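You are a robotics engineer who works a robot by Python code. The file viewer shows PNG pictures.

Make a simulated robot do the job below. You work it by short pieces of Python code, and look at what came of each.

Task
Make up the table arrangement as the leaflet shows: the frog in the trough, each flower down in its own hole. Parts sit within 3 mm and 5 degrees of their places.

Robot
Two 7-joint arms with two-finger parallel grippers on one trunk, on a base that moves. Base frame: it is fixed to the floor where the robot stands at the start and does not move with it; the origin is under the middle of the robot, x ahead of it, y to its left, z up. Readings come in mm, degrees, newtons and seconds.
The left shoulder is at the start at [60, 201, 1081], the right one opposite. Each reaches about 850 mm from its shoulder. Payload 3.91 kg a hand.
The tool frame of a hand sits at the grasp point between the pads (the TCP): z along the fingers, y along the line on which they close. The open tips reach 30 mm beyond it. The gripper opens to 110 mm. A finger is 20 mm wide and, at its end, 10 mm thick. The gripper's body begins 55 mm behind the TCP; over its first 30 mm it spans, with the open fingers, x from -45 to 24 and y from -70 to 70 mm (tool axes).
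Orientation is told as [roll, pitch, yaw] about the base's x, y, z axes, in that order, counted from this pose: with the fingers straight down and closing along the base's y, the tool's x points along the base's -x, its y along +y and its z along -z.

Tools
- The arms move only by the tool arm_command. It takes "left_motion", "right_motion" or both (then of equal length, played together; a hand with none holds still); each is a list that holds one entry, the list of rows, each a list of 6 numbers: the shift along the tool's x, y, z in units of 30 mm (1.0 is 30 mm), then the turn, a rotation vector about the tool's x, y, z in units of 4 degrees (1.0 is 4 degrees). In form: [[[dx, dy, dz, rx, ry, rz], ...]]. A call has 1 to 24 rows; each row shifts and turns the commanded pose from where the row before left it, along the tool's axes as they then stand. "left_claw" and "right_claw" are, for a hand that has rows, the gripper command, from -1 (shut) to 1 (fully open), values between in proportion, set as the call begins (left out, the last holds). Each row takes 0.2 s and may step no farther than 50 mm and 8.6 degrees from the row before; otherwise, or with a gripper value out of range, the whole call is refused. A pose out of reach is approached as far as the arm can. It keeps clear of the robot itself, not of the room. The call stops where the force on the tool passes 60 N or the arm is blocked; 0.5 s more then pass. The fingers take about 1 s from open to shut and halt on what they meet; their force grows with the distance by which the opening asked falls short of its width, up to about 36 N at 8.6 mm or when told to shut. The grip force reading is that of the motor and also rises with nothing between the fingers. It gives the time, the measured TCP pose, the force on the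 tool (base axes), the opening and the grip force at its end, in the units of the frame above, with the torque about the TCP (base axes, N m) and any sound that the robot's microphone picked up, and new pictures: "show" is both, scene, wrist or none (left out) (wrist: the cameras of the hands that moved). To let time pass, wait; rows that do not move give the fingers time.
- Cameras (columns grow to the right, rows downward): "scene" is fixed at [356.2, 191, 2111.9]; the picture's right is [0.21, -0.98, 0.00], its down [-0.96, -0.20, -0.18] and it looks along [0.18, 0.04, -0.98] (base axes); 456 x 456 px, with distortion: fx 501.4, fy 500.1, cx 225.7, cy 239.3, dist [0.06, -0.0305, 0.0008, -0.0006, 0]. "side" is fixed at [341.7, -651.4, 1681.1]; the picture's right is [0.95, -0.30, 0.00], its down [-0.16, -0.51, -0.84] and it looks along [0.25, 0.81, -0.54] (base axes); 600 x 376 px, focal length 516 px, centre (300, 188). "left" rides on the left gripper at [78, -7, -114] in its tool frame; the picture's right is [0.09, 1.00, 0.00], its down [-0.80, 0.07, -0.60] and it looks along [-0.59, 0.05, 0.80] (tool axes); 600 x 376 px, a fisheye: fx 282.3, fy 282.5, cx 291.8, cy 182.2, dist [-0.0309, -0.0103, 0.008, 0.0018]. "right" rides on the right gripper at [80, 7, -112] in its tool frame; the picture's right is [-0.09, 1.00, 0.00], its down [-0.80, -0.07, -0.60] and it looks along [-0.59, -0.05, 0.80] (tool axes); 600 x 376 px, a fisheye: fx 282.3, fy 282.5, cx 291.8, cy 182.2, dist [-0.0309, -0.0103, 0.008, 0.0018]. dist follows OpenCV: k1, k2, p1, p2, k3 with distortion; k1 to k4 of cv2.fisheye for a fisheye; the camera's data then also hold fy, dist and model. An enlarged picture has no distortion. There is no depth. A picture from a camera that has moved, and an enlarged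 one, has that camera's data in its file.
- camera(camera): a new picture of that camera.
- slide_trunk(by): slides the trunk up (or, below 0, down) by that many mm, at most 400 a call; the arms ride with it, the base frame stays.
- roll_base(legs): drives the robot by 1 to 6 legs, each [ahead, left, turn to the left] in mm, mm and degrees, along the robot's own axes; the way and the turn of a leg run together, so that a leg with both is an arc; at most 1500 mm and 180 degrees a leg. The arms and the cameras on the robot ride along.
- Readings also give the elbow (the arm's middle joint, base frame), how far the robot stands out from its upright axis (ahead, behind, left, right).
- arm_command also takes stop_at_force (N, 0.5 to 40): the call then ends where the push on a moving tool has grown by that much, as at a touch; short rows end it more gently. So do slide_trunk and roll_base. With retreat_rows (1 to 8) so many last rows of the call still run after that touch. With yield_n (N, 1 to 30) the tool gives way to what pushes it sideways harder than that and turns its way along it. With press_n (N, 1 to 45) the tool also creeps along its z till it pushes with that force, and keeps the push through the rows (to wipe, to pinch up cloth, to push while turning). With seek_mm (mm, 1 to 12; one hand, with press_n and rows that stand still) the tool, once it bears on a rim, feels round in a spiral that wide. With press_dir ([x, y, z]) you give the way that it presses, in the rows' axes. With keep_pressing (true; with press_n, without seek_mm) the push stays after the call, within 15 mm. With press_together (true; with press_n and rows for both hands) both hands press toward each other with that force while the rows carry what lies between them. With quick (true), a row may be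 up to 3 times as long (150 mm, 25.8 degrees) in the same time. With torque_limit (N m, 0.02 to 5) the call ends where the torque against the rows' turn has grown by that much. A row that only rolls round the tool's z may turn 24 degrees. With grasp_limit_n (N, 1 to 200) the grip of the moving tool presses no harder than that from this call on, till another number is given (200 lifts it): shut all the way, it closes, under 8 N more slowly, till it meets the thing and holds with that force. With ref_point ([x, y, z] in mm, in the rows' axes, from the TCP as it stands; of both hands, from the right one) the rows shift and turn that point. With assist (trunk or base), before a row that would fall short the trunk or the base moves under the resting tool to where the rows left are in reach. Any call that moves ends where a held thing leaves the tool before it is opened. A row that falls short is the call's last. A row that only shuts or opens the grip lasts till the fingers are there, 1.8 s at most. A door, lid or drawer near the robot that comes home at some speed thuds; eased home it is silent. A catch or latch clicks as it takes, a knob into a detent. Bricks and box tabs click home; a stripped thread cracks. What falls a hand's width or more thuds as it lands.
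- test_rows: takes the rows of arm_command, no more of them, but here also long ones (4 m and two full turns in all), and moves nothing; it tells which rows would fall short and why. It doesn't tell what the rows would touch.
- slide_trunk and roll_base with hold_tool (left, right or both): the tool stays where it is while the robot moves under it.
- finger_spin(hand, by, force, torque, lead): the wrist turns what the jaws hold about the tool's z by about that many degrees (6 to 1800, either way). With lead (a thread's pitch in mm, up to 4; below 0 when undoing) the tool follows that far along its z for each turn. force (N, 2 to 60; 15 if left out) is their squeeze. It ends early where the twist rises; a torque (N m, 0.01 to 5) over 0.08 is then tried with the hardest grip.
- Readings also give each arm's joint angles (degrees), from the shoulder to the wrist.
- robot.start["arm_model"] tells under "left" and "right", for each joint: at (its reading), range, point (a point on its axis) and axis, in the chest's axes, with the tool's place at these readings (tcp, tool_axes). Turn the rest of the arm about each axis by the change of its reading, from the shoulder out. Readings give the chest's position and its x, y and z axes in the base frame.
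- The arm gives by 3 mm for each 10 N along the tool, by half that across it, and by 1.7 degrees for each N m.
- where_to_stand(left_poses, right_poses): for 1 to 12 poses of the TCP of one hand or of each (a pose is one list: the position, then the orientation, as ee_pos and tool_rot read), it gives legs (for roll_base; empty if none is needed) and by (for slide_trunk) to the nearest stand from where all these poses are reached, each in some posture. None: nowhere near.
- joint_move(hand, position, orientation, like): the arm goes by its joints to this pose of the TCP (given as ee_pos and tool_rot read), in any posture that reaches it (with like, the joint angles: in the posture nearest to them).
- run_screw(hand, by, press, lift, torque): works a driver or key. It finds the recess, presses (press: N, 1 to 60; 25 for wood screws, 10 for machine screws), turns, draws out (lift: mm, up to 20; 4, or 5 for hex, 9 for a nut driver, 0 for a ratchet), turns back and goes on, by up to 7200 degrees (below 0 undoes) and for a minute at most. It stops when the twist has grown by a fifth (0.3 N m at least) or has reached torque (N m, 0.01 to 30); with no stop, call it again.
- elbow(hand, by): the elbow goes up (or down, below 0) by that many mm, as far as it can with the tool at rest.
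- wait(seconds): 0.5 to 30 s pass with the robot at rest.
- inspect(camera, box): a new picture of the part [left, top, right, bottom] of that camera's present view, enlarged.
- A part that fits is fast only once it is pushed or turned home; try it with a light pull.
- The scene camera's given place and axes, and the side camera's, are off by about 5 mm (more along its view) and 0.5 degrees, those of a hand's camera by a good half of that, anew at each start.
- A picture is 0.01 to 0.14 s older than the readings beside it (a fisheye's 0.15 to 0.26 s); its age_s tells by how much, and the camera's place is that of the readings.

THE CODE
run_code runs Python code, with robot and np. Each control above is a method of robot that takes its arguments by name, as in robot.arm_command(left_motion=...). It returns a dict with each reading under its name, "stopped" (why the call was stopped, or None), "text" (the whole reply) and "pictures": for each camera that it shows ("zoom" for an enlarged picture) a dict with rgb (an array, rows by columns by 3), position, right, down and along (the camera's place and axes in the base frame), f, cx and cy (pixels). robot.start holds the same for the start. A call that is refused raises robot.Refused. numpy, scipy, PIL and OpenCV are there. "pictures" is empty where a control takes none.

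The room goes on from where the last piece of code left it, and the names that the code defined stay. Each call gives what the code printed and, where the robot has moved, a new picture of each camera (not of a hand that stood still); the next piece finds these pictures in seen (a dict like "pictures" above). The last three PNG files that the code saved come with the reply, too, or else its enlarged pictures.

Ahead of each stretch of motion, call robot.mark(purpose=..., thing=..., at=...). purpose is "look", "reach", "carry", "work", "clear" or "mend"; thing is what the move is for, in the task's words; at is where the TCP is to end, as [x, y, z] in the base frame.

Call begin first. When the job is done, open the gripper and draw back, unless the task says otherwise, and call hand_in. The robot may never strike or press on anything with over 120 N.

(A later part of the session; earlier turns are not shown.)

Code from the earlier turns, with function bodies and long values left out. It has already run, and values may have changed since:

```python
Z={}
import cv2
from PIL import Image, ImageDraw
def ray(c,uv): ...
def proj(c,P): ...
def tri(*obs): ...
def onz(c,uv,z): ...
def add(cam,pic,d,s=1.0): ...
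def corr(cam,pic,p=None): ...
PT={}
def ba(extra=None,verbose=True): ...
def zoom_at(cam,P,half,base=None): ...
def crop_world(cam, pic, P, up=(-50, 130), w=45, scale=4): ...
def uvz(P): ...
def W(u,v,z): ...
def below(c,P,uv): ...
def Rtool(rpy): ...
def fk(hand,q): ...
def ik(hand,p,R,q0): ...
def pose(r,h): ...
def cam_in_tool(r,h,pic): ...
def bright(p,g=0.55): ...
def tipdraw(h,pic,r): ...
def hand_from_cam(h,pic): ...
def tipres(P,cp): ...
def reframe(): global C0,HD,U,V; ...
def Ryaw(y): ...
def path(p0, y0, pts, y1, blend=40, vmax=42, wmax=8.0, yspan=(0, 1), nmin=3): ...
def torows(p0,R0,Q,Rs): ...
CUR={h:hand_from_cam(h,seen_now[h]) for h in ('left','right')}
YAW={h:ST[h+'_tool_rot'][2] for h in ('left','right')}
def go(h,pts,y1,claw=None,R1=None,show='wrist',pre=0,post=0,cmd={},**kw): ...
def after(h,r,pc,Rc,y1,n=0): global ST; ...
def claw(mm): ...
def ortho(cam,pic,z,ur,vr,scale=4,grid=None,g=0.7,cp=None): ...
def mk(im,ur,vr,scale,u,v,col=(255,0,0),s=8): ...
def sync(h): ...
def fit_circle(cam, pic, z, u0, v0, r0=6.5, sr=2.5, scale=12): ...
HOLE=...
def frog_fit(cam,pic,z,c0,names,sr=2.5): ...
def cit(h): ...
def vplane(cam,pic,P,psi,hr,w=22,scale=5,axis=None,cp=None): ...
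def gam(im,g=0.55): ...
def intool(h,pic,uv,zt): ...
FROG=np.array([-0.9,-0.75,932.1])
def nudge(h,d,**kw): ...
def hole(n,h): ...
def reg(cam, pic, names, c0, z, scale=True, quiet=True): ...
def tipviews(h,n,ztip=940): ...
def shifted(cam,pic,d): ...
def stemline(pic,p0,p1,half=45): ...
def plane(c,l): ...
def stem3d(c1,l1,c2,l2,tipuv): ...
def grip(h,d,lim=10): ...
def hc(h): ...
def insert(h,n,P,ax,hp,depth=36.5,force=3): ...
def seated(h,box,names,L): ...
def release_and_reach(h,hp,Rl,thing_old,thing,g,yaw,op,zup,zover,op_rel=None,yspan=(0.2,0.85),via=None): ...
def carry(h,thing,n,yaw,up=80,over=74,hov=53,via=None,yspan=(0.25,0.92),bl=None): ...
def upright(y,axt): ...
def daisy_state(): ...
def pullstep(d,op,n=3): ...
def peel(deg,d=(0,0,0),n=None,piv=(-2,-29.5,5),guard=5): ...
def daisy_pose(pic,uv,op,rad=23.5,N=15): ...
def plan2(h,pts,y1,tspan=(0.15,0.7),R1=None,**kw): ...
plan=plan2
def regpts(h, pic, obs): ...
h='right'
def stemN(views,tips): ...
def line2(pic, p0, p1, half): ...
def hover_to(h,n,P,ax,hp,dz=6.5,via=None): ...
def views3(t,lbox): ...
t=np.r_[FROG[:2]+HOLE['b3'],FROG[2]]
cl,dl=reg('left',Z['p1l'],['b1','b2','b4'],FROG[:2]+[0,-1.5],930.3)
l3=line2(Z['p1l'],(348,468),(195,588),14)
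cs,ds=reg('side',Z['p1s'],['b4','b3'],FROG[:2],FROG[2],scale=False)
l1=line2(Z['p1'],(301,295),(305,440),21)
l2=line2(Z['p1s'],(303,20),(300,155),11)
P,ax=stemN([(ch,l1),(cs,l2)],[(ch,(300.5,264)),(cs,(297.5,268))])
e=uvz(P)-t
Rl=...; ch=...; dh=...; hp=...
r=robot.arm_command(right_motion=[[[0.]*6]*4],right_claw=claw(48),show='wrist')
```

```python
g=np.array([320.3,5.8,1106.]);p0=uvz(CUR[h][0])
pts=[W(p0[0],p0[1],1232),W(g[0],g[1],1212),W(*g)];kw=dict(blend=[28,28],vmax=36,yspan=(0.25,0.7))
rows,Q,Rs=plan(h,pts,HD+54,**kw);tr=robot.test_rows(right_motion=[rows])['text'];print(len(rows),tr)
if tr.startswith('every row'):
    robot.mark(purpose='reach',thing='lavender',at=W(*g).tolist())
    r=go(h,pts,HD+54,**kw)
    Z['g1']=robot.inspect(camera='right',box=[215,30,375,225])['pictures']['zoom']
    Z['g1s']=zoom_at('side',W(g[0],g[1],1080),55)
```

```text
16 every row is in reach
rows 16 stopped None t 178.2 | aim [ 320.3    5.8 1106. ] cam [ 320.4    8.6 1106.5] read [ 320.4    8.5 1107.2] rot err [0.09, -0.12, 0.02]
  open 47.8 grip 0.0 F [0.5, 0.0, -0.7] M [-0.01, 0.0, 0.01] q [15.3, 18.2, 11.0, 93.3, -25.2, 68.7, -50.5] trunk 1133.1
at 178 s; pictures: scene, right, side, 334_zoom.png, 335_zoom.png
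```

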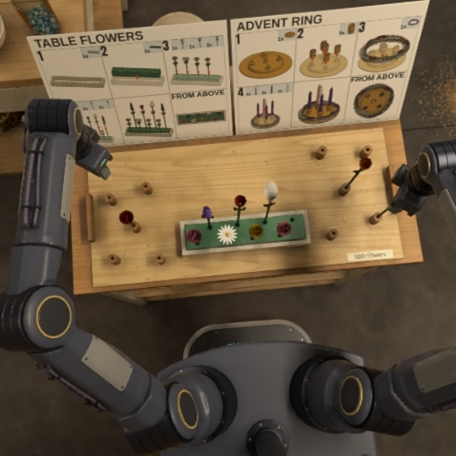

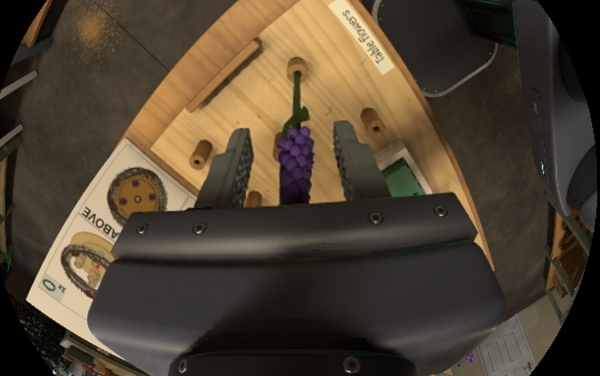

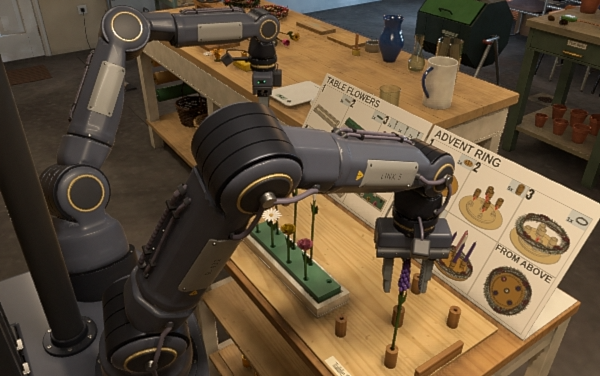

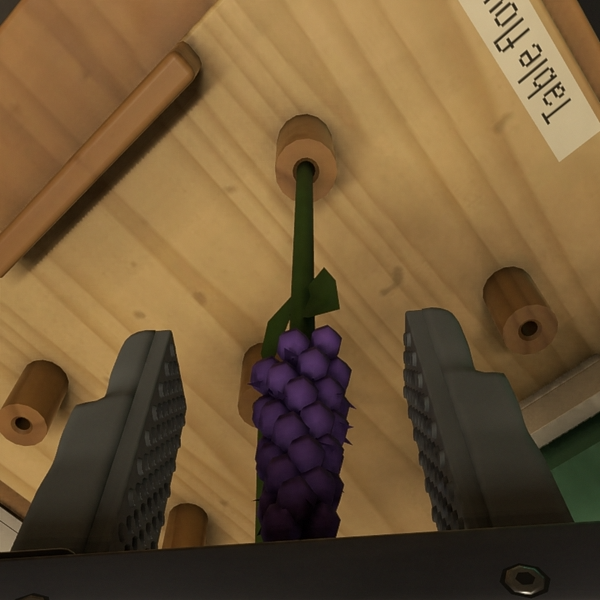

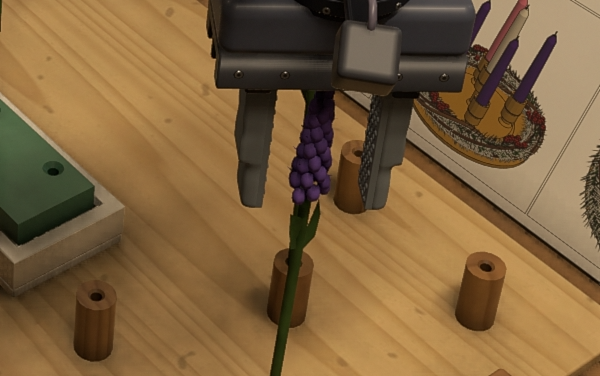

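```python
pic=Z['g1']
A=intool(h,pic,(301,400),15);B=intool(h,pic,(306,170),176);print(A,B)
p,R=CUR[h];d=np.array([0.5*A[0]+0.3*B[0],0.6*A[1]+0.4*B[1],0]);d[0]=np.clip(d[0],-2,2);print(d)
r=go(h,[p+R@d],YAW[h],claw=-1,nmin=2,post=1,cmd=dict(grasp_limit_n=6),show='none')
if r[h+'_grasp_force']<4:
    r=robot.arm_command(right_motion=[[[0.]*6]],right_claw=-1,show='wrist');after(h,r,*CUR[h],YAW[h])
if 13<r['right_opening']<23 and r['right_grasp_force']>4:
    p0=uvz(CUR[h][0]);zg=p0[2];t=np.r_[FROG[:2]+HOLE['b4'],FROG[2]]
    robot.mark(purpose='carry',thing='lavender',at=W(t[0],t[1],zg+12).tolist())
    r=go(h,[W(p0[0],p0[1],zg+80),W(150,22,zg+72)],HD-45,blend=[24],vmax=24,wmax=8.2,yspan=(0.22,1))
    Z['p1']=robot.inspect(camera='right',box=[235,10,405,190])['pictures']['zoom']
    Z['p1s']=zoom_at('side',W(135,20,1010),60)
    Z['p1l']=robot.inspect(camera='left',box=[35,70,150,200])['pictures']['zoom']
```

```text
[-0.6  1.9 15. ] [  1.2   5.7 176. ]
[0.1 3.4 0. ]
rows 3 stopped None t 179.9 | aim [ 318.3    3.  1106. ] cam [ 318.3    6.5 1106.8] read [ 318.4    5.4 1107. ] rot err [-0.06, 0.19, -0.01]
  open 33.0 grip 0.0 F [0.4, 0.1, 0.2] M [0.0, -0.01, -0.02] q [15.1, 17.9, 11.0, 93.9, -25.2, 68.8, -50.1] trunk 1133.1
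rows 0 stopped None t 180.9 | aim [ 318.3    3.  1106. ] cam [ 318.9    6.3 1106.2] read [ 318.9    5.7 1106.8] rot err [-0.11, -0.07, 0.05]
  open 20.9 grip 8.3 F [-0.1, -0.5, 2.5] M [-0.02, 0.01, -0.01] q [15.1, 17.8, 11.0, 94.0, -25.2, 68.6, -50.2] trunk 1133.1
rows 18 stopped None t 185.6 | aim [ 150.   22. 1178.] cam [ 150.7   22.9 1176.2] read [ 149.6   22.  1177.7] rot err [-0.07, -0.04, 0.15]
  open 20.8 grip 8.5 F [0.5, -0.2, 1.2] M [0.0, 0.02, 0.02] q [-14.1, 22.7, 6.8, 85.3, -21.8, 80.2, 69.8] trunk 1132.7
at 186 s; pictures: scene, right, side, 341_zoom.png, 342_zoom.png, 343_zoom.png
```

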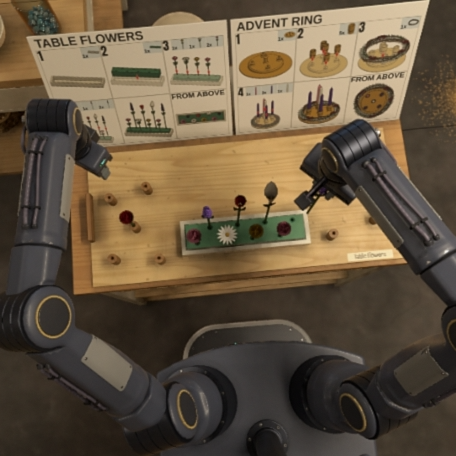

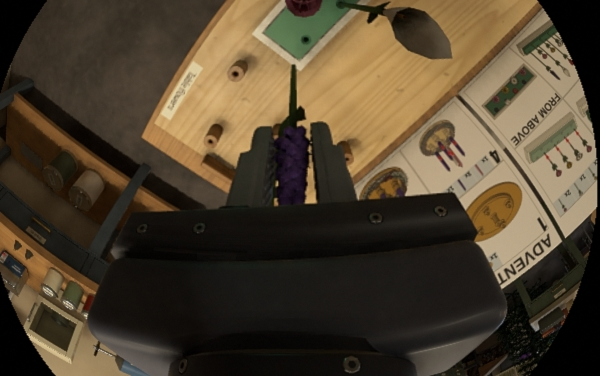

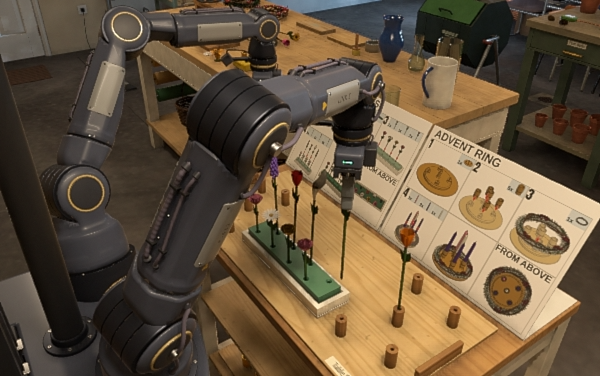

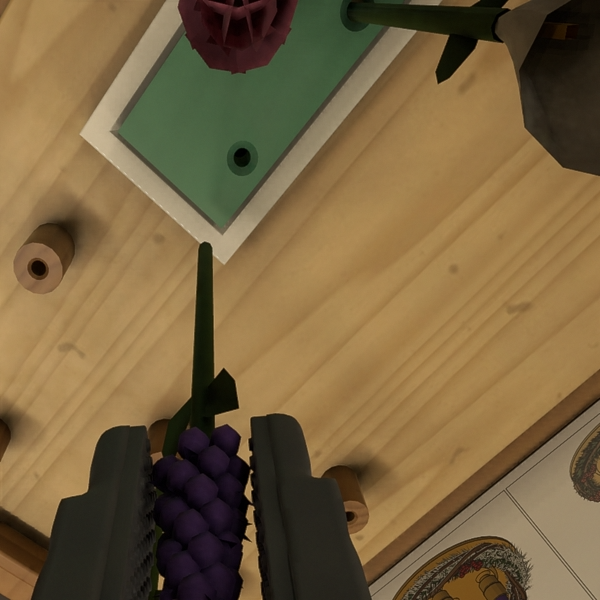

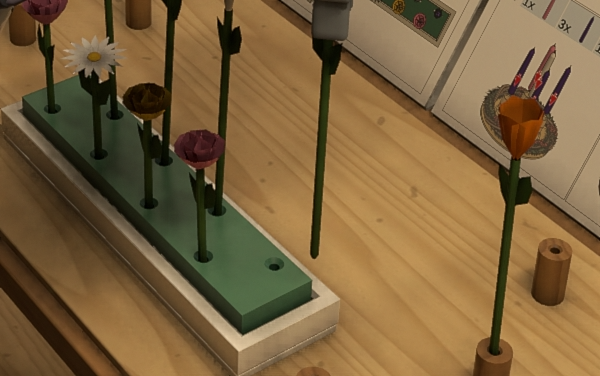

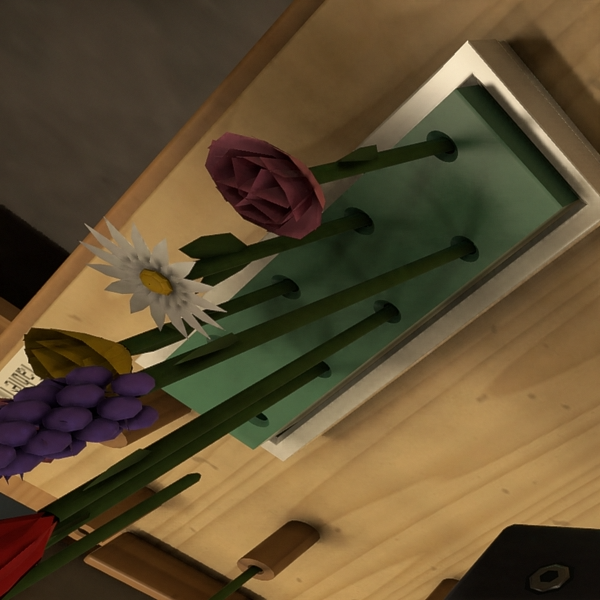

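```python
ch,dh=reg('right',Z['p1'],['b4'],FROG[:2]+[0,0],930.7,scale=False)
cs,ds=reg('side',Z['p1s'],['b4'],FROG[:2],FROG[2],scale=False)
l1=line2(Z['p1'],(205,256),(203,365),18);l2=line2(Z['p1s'],(325,85),(315,248),10)
P,ax=stemN([(ch,l1),(cs,l2)],[(cs,(314.5,257.5))])
hp=hc(h)+dh;print(hp,hp-uvz(P))
if np.linalg.norm(ax[:2])<0.07 and 950<P[2]<968:
    r=hover_to(h,'b4',P,ax,hp,dz=7.5)
    Z['p1']=robot.inspect(camera='right',box=[235,10,375,130])['pictures']['zoom']
    Z['p1s']=zoom_at('side',W(t[0],t[1],985),44)
```

```text
reg right [[1.33, -0.77]]
  reg side [[-0.78, -0.78]]
  line [(np.float64(20.0), 0), (np.float64(20.0), 108)] width 15.3 res 0.06
  line [(np.float64(12.3), 0), (np.float64(11.5), 162)] width 7.0 res 0.05
  tip [146.91, 23.67, 958.14] lean u,v [0.35, -0.38] res [0.0, 0.0, -0.08, 0.0, -0.04, -0.09, -0.11]
[ 148.5   22.9 1177.6] [  1.6  -0.7 219.5]
rows 4 stopped None t 186.8 | aim [ 114.9   17.5 1159.1] cam [ 115.1   16.7 1157.4] read [ 116.1   15.2 1158.8] rot err [-0.11, -0.26, 0.08]
  open 20.8 grip 7.9 F [0.0, -0.2, 0.4] M [-0.03, 0.02, 0.02] q [-17.5, 25.2, 7.3, 87.7, -22.4, 77.4, 75.2] trunk 1132.7
at 187 s; pictures: scene, right, side, 346_zoom.png, 347_zoom.png
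```

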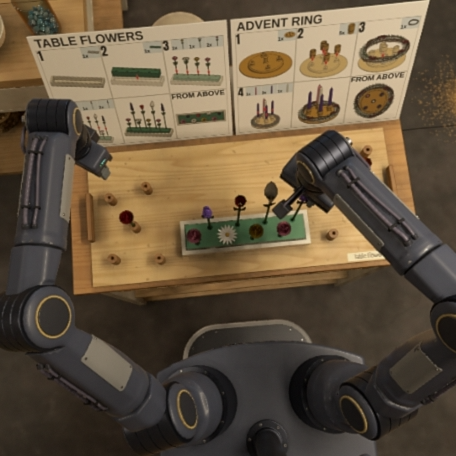

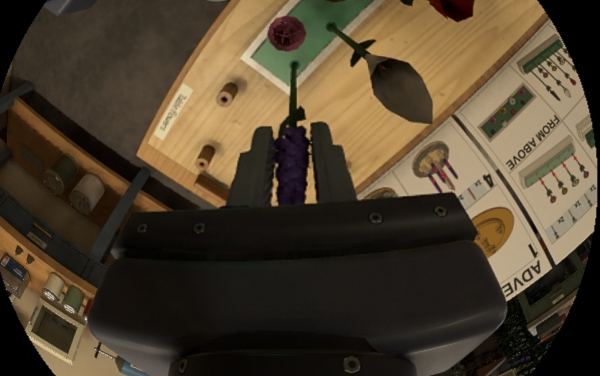

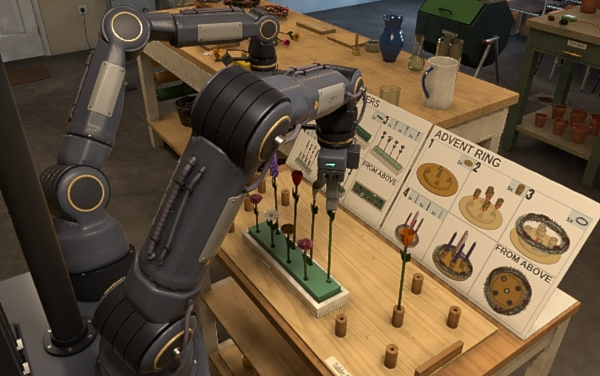

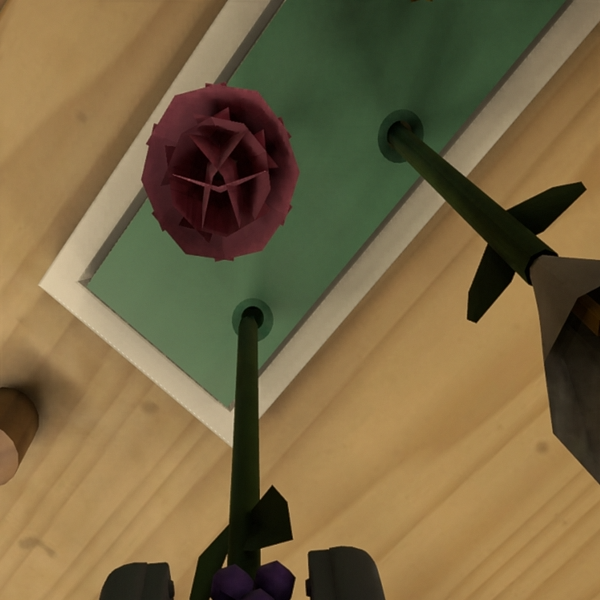

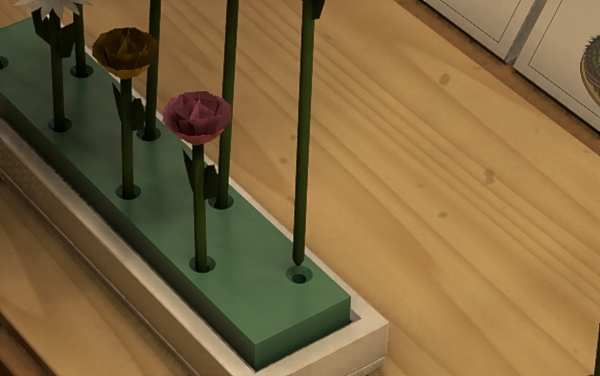

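```python
ch,dh=reg('right',Z['p1'],['b4','b3'],FROG[:2]+[0,0],930.7,scale=False)
cs,ds=reg('side',Z['p1s'],['b4'],FROG[:2],FROG[2],scale=False)
l1=line2(Z['p1'],(248,345),(245,490),21);l2=line2(Z['p1s'],(306,35),(299,255),11)
hp=hc(h)+dh
P,ax=stemN([(ch,l1),(cs,l2)],[(cs,(298.5,265))])
e=uvz(P)-t;print('tip - hole',e,hp,hp-uvz(P))
if np.linalg.norm(e[:2])<5 and 1<e[2]<14 and np.linalg.norm(ax[:2])<0.04:
    dh0=dh
    r,Rl,Lz=insert(h,'b4',P,ax,hp,force=2.5)
    pic=robot.inspect(camera='right',box=[235,10,425,200])['pictures']['zoom']
    hp=hc(h)+dh;print('hand',hp,'depth',FROG[2]-(hp[2]-Lz))
    Z['p1s']=zoom_at('side',W(t[0],t[1],1050),70)
```

```text
reg right [[-0.28, 0.96], [-0.01, 0.97]]
  reg side [[-0.5, -0.79]]
  line [(np.float64(22.3), 0), (np.float64(22.9), 144)] width 20.1 res 0.21
  line [(np.float64(14.7), 0), (np.float64(12.3), 219)] width 10.0 res 0.09
  tip [115.15, 15.48, 939.04] lean u,v [-0.18, -0.2] res [0.0, -0.0, -0.06, 0.0, -0.03, -0.08, -0.09]
tip - hole [ 0.5 -1.3  6.9] [ 114.3   15.  1158.8] [ -0.8  -0.5 219.8]
rows 11 stopped stopped in row 11 (right hand): the force on the tool changed by as much as was asked; the commanded pose now lies on the row's line, as far along as the tool got t 189.8 | aim [ 114.5   17.  1115.4] cam [ 116.2   18.5 1118. ] read [ 116.9   18.3 1118.7] rot err [0.13, 0.41, -0.07]
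  open 20.8 grip 8.4 F [-1.2, 0.1, 1.7] M [-0.02, -0.05, 0.0] q [-16.0, 27.6, 6.3, 91.3, -22.7, 71.2, 75.2] trunk 1132.7
hand [ 115.4   16.8 1119.4] depth 32.52244790747761
at 190 s; pictures: scene, right, side, 350_zoom.png, 351_zoom.png
```

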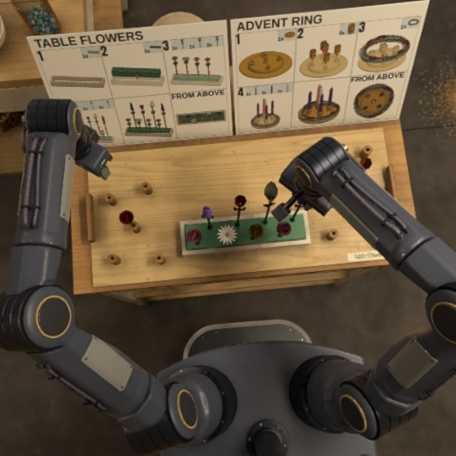

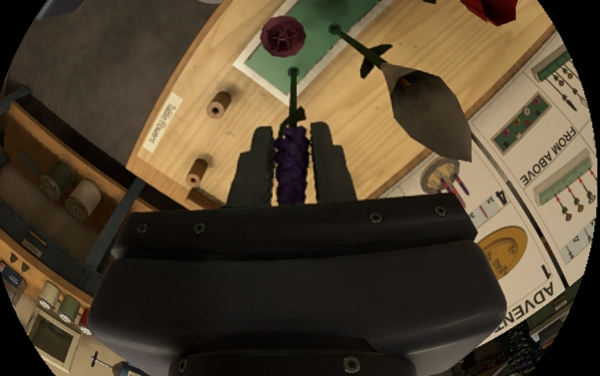

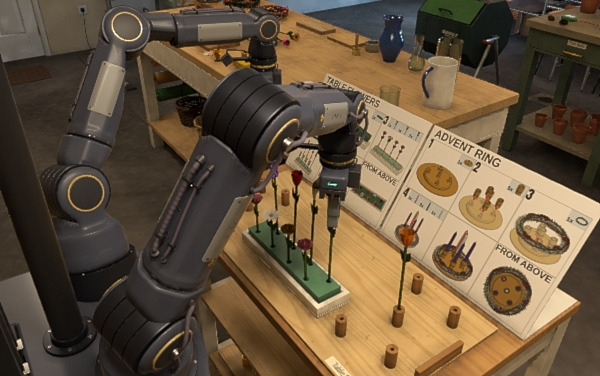

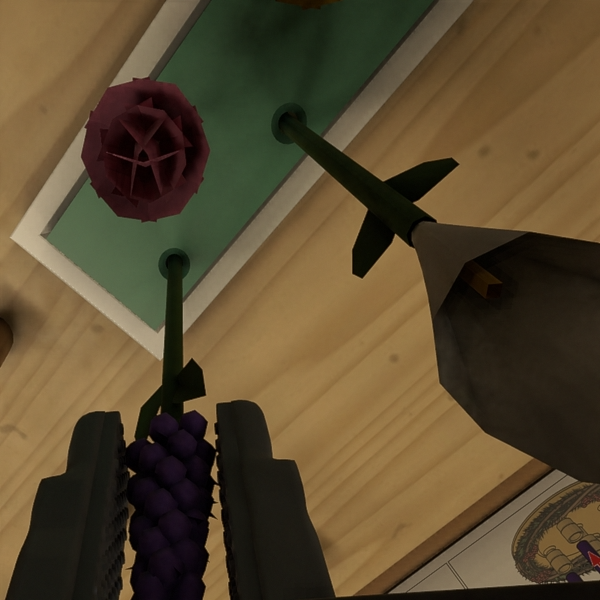

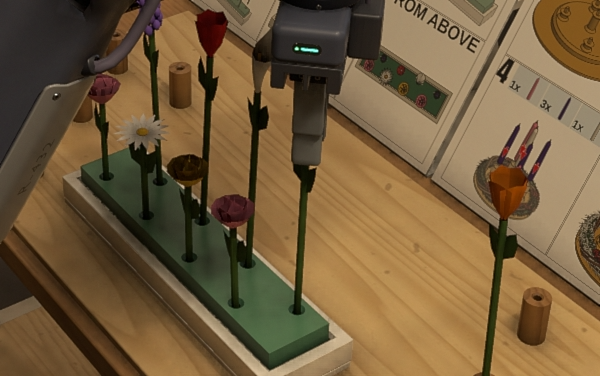

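```python
CUR[h]=(W(*hp),Rl)
robot.mark(purpose='clear',thing='lavender',at=W(315,-110,1320).tolist())
r=robot.arm_command(right_motion=[[[0.]*6]*4],right_claw=claw(46),show='wrist');after(h,r,*CUR[h],YAW[h]);print(r['right_mean force'])
Z['g2']=robot.inspect(camera='right',box=[215,30,415,215])['pictures']['zoom']
```

```text
rows 0 stopped None t 191.1 | aim [ 115.4   16.8 1119.4] cam [ 115.9   18.8 1117.7] read [ 116.7   18.6 1118.4] rot err [0.09, 0.45, -0.07]
  open 45.8 grip 0.1 F [0.0, -0.6, -0.7] M [-0.01, -0.01, -0.03] q [-16.0, 27.7, 6.3, 91.2, -22.7, 71.2, 75.2] trunk 1132.7
[-0.15, -0.12, 0.31]
at 191 s; pictures: scene, right, side, 354_zoom.png
```

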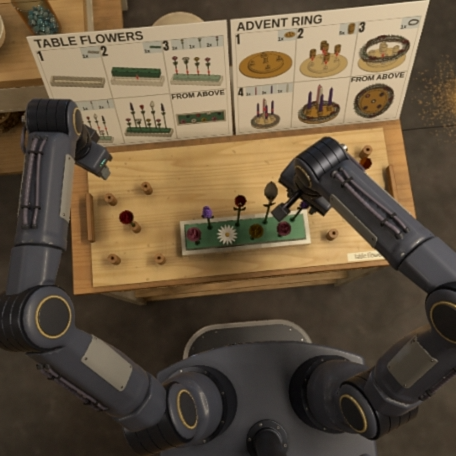

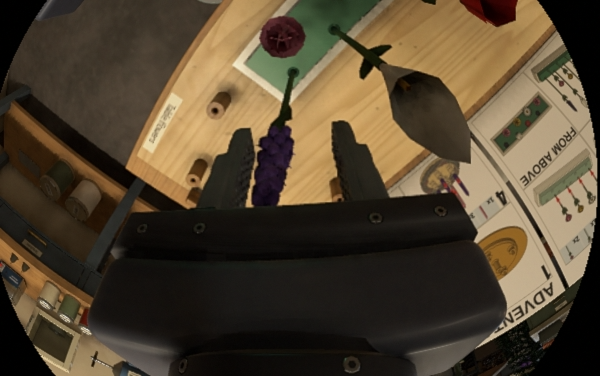

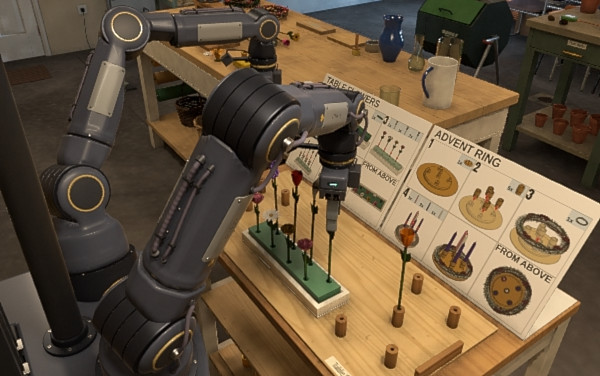

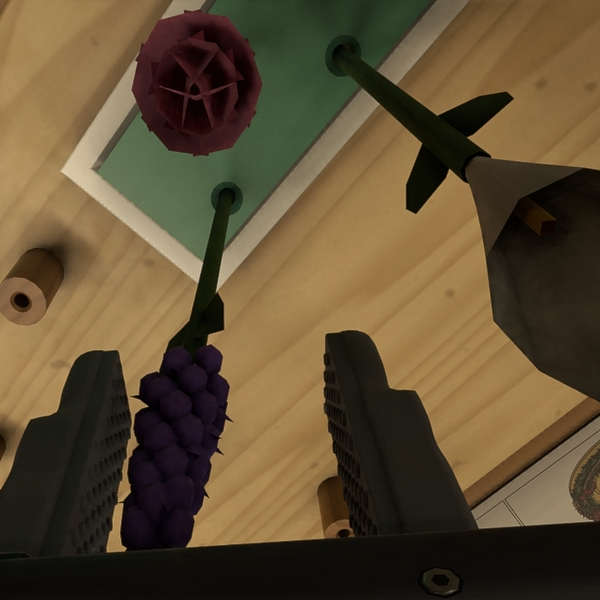

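```python
pic=Z['g2']
gaps=[intool(h,pic,uv,z)[1]+r['right_opening']/2 for uv,z in [((139,390),22),((133,428),10),((128,470),-2),((121,520),-14)]]
print(np.round(gaps,1))
if min(gaps)>1.5:
    p,R=CUR[h];p0=uvz(p);q=uvz(p-2.5*R[:,1])
    pts=[W(q[0],q[1],1140),W(q[0],q[1],1245),W(315,-90,1300)];kw=dict(blend=[8,35],vmax=34,yspan=(0.45,1))
    rows,Q,Rs=plan(h,pts,HD-10,**kw);tr=robot.test_rows(right_motion=[rows])['text'];print(len(rows),tr)
    if tr.startswith('every row'):
        r=go(h,pts,HD-10,**kw)
        Z['fs']=robot.inspect(camera='side',box=[225,145,385,325])['pictures']['zoom']
        Z['fc']=robot.inspect(camera='scene',box=[172,160,322,275])['pictures']['zoom']
        Z['fr']=robot.inspect(camera='right',box=[330,30,560,215])['pictures']['zoom']
```

```text
[4.1 3.6 3.5 3. ]
14 every row is in reach
rows 14 stopped None t 194.4 | aim [ 315.  -90. 1300.] cam [ 317.6  -86.5 1297.5] read [ 317.5  -87.7 1297.9] rot err [0.08, 0.44, -0.21]
  open 45.8 grip 0.0 F [0.0, 0.9, 0.4] M [0.0, -0.01, -0.01] q [-3.8, -1.6, 0.2, 82.6, -20.1, 100.0, 10.1] trunk 1132.7
at 194 s; pictures: scene, right, side, 358_zoom.png, 359_zoom.png, 360_zoom.png
```

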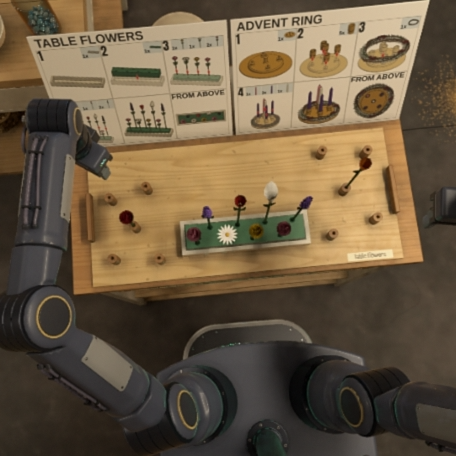

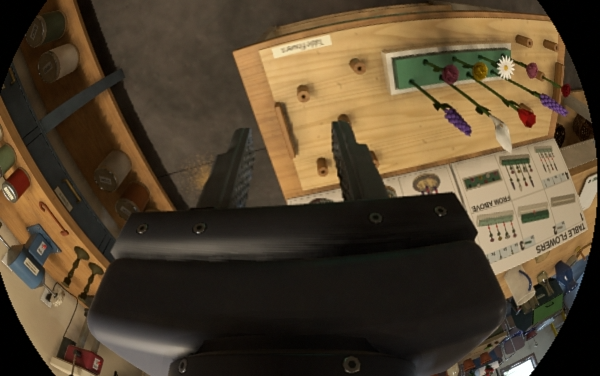

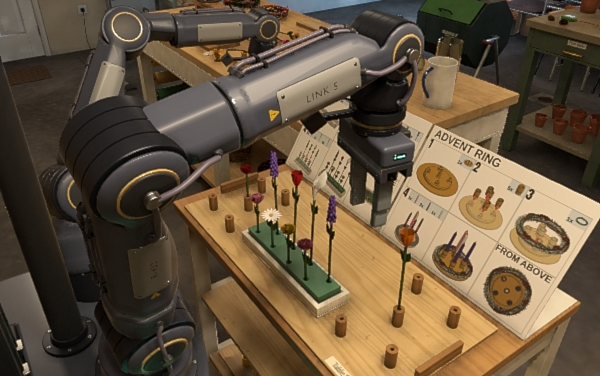

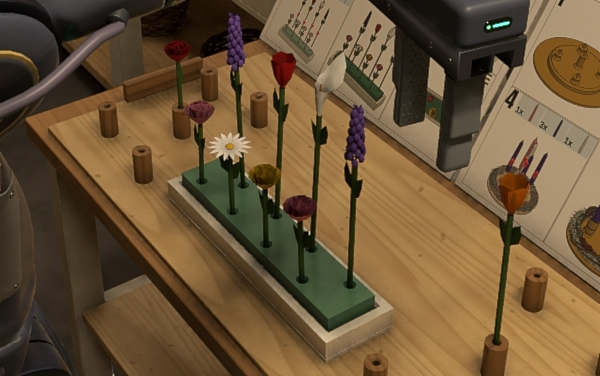

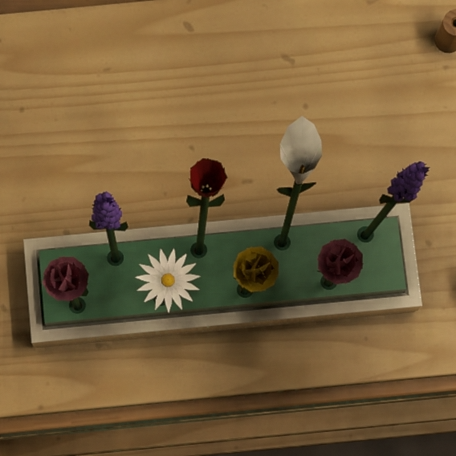

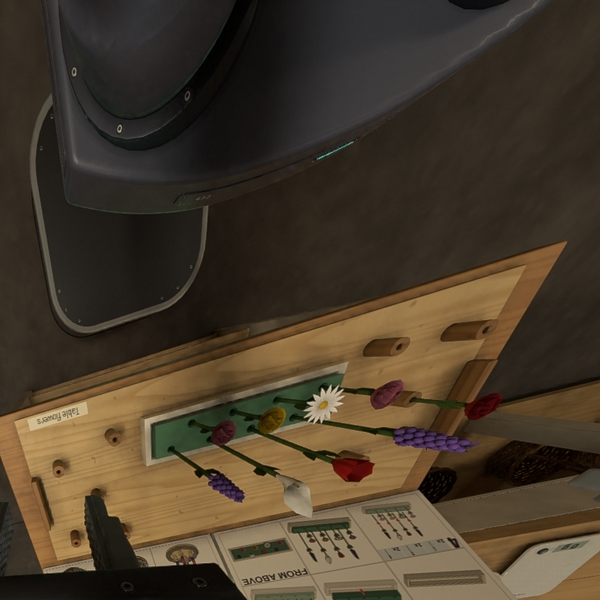

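```python
Z['fs']=robot.inspect(camera='side',box=[240,145,345,260])['pictures']['zoom']
Z['fc']=robot.inspect(camera='scene',box=[178,160,318,262])['pictures']['zoom']
Z['fr']=robot.inspect(camera='right',box=[380,35,520,160])['pictures']['zoom']
Image.fromarray(cv2.resize(gam(Z['fs']['rgb'],.7),None,fx=2,fy=2,interpolation=cv2.INTER_CUBIC)).save('a.png')
Image.fromarray(cv2.resize(gam(Z['fc']['rgb'],.7),None,fx=2,fy=2,interpolation=cv2.INTER_CUBIC)).save('b.png')
Image.fromarray(gam(Z['fr']['rgb'],.7)).save('c.png')
print('frog',[(n,(fit_circle('scene',Z['fc'],FROG[2],*(FROG[:2]+HOLE[n]),sr=2)[0][:2]-HOLE[n]).round(1).tolist()) for n in ['b1','b2','b3','b4']])
cc=corr('scene',Z['fc'])
for k in ['tr_FL','tr_BL','tr_BR','tr_FR']: print(k,proj(cc,PT[k])*2)
```

```text
frog [('b1', [-0.9, -0.5]), ('b2', [-0.8, -0.6]), ('b3', [-0.7, -0.6]), ('b4', [-0.7, -0.6])]
tr_FL [[ 29.1 743.5]]
tr_BL [[ 12.8 522.6]]
tr_BR [[837.7 445. ]]
tr_FR [[865.3 664.9]]
at 194 s; pictures: a.png, b.png, c.png
```

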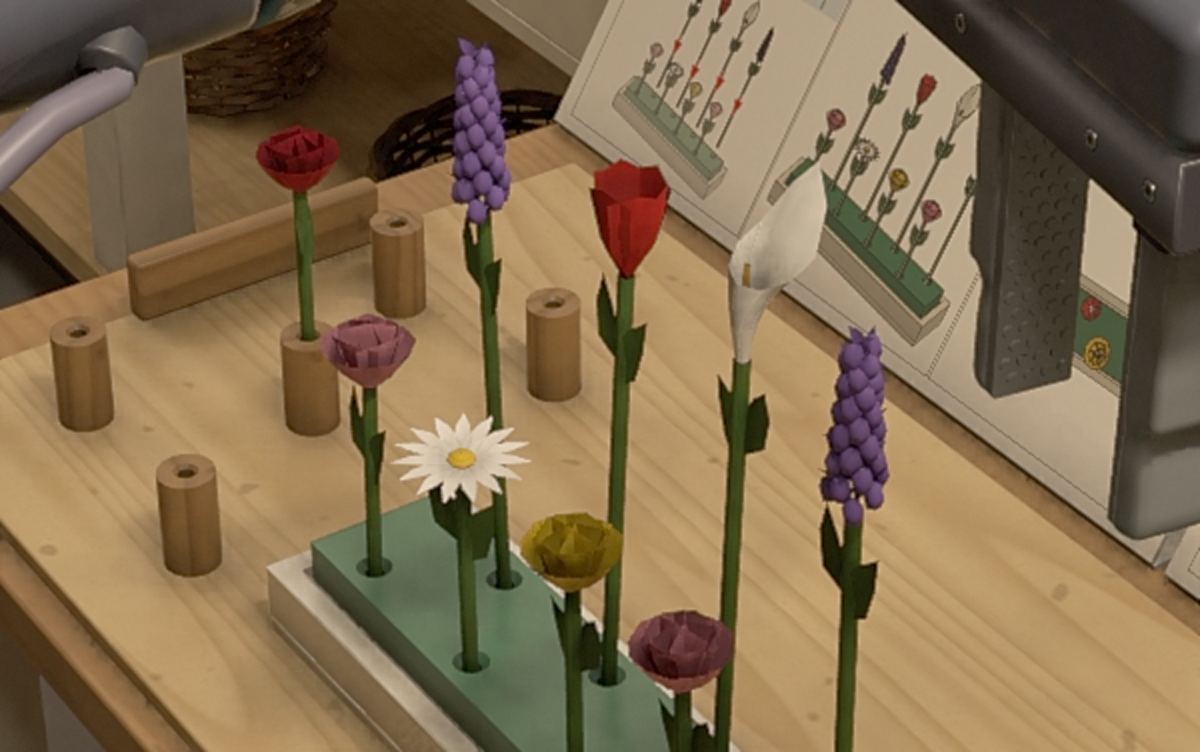

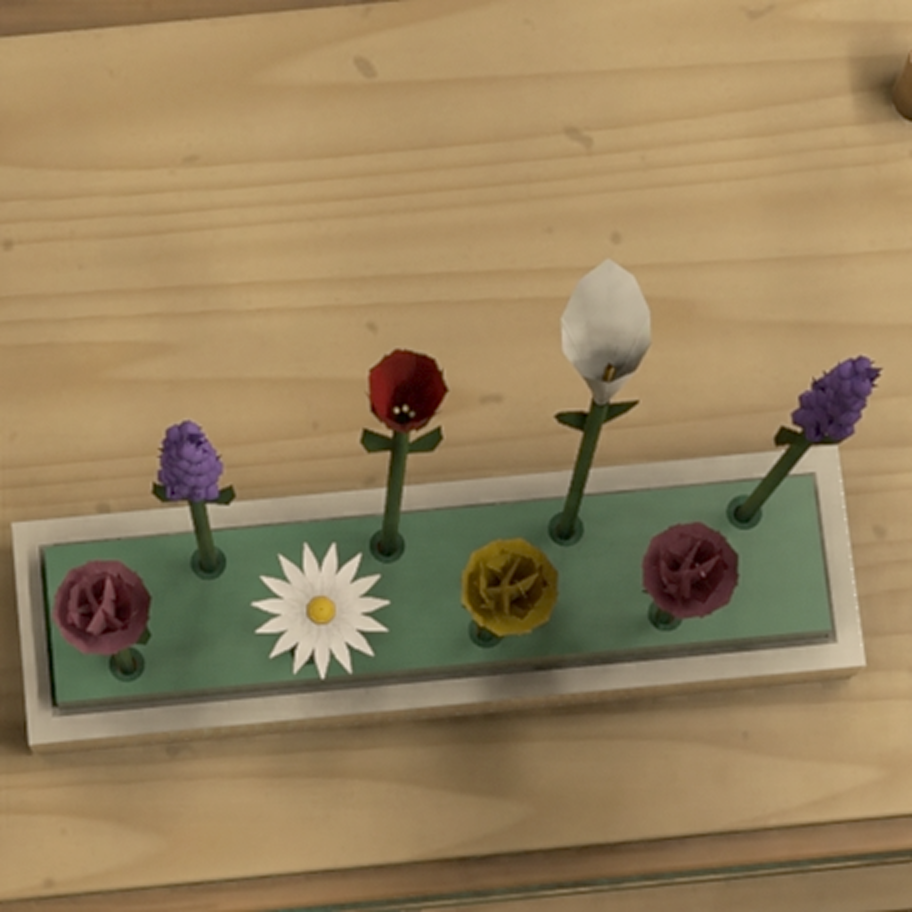

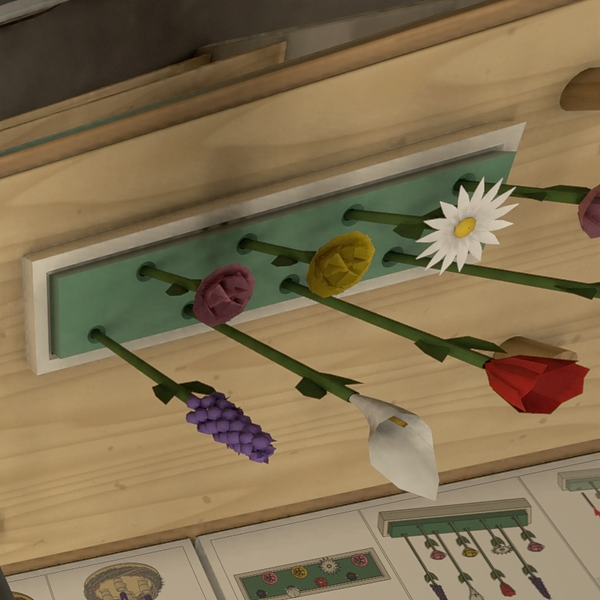

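```python
cc,cs=corr('scene',Z['fc']),corr('side',Z['fs'])
heads={'f1':((102,606),(369,344),1016.3),'f2':((320,610),(461,457),1012.4),'f3':((510,587),(573,542),1016.5),'f4':((690,569),(682,640),1016.5),'b1':((191,441),(474,45),1142.7),'b2':((407,388),(631,183),1120),'b3':((610,370),(747,266),1121.8),'b4':((863,368),(863,334),1145)}
for n,(a,b,z0) in heads.items():
    p,e=tri((cc,np.array(a)/2),(cs,np.array(b)/2));q=uvz(p);d=q[:2]-FROG[:2]-HOLE[n]
    print(n,'rise over holder',round(q[2]-z0,1),'offset',d,'lean',round(np.degrees(np.arctan(np.linalg.norm(d)/(q[2]-915))),1),e)
print(uvz(onz(corr('side',Z['fs']),(298/2,152/2),1015.9)),uvz(PT['T_red']))
```

```text
f1 rise over holder 10.5 offset [-1.6  3.2] lean 1.8 [0.3 0.3]
f2 rise over holder 12.2 offset [ 5.5 -4.8] lean 3.8 [0.2 0.2]
f3 rise over holder 12.1 offset [ 4.1 -3.4] lean 2.7 [0.6 0.6]
f4 rise over holder 12.3 offset [-1.  -3.4] lean 1.8 [0.3 0.3]
b1 rise over holder 13.0 offset [ 3.6 -9.9] lean 2.5 [0.8 0.8]
b2 rise over holder 11.4 offset [4.7 6.3] lean 2.1 [0.4 0.4]
b3 rise over holder 11.4 offset [1.4 5.6] lean 1.5 [0.6 0.6]
b4 rise over holder 8.3 offset [ 8.8 -7.1] lean 2.7 [0.1 0.1]
[-264.    39.9 1015.9] [-265.8   38.7 1015.9]
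at 194 s; pictures: none, as the robot has not moved
```

```python
pl_=robot.inspect(camera='left',box=[35,70,150,200])['pictures']['zoom']
ps_=zoom_at('side',W(-48,-20,975),24)
Image.fromarray(np.hstack([gam(pl_['rgb'],.7),np.vstack([gam(ps_['rgb'],.7),np.zeros((224,600,3),np.uint8)])])).save('a.png')
cl,dl=reg('left',pl_,['f1','b1','b2','f2'],FROG[:2]+[0,-1],930)
cs=corr('side',ps_);cr,dr=reg('right',Z['fr'],['b2','b4','f4','f3'],FROG[:2]+[1,1],930.5)
print(proj(cs,W(-50,-18,935)),proj(cs,W(-47,-21,985)))
Hd,e=tri((cl,(153,281)),(cr,(464,227)),(corr('scene',Z['fc']),(160,305)),(corr('side',Z['fs']),(230.5,228.5)));print(uvz(Hd),e)
```

```text
reg left   centre [-0.27, -1.21, 931.18] yaw -0.11 scale 1.0036 res [0.05, 0.12, 0.07, 0.07] | rel. hand [305.18, -123.62, -216.89]
  reg right   centre [-0.2, -0.47, 931.15] yaw -0.08 scale 1.0013 res [0.05, 0.04, 0.03, 0.05] | rel. hand [-317.79, 86.04, -366.35]
[[305.8 298.2]] [[298.6 169.6]]
[ -44.9  -23.  1024.4] [0.1 0.1 0.2 0.3]
at 194 s; pictures: a.png
```

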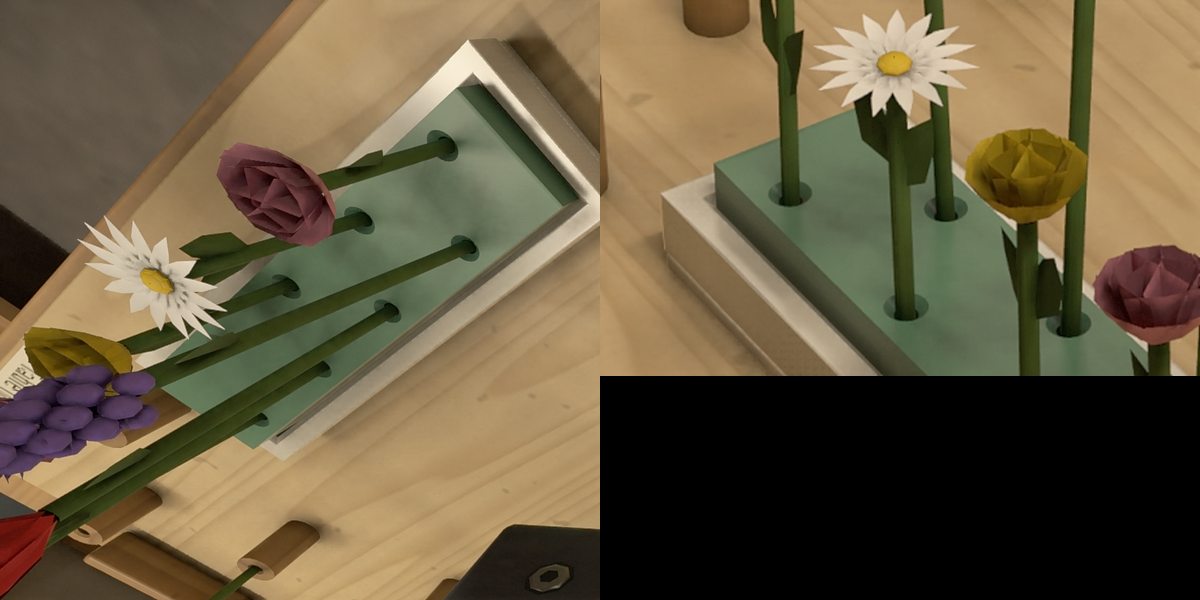

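Request:
hand_in()

```text
Handed in.
```

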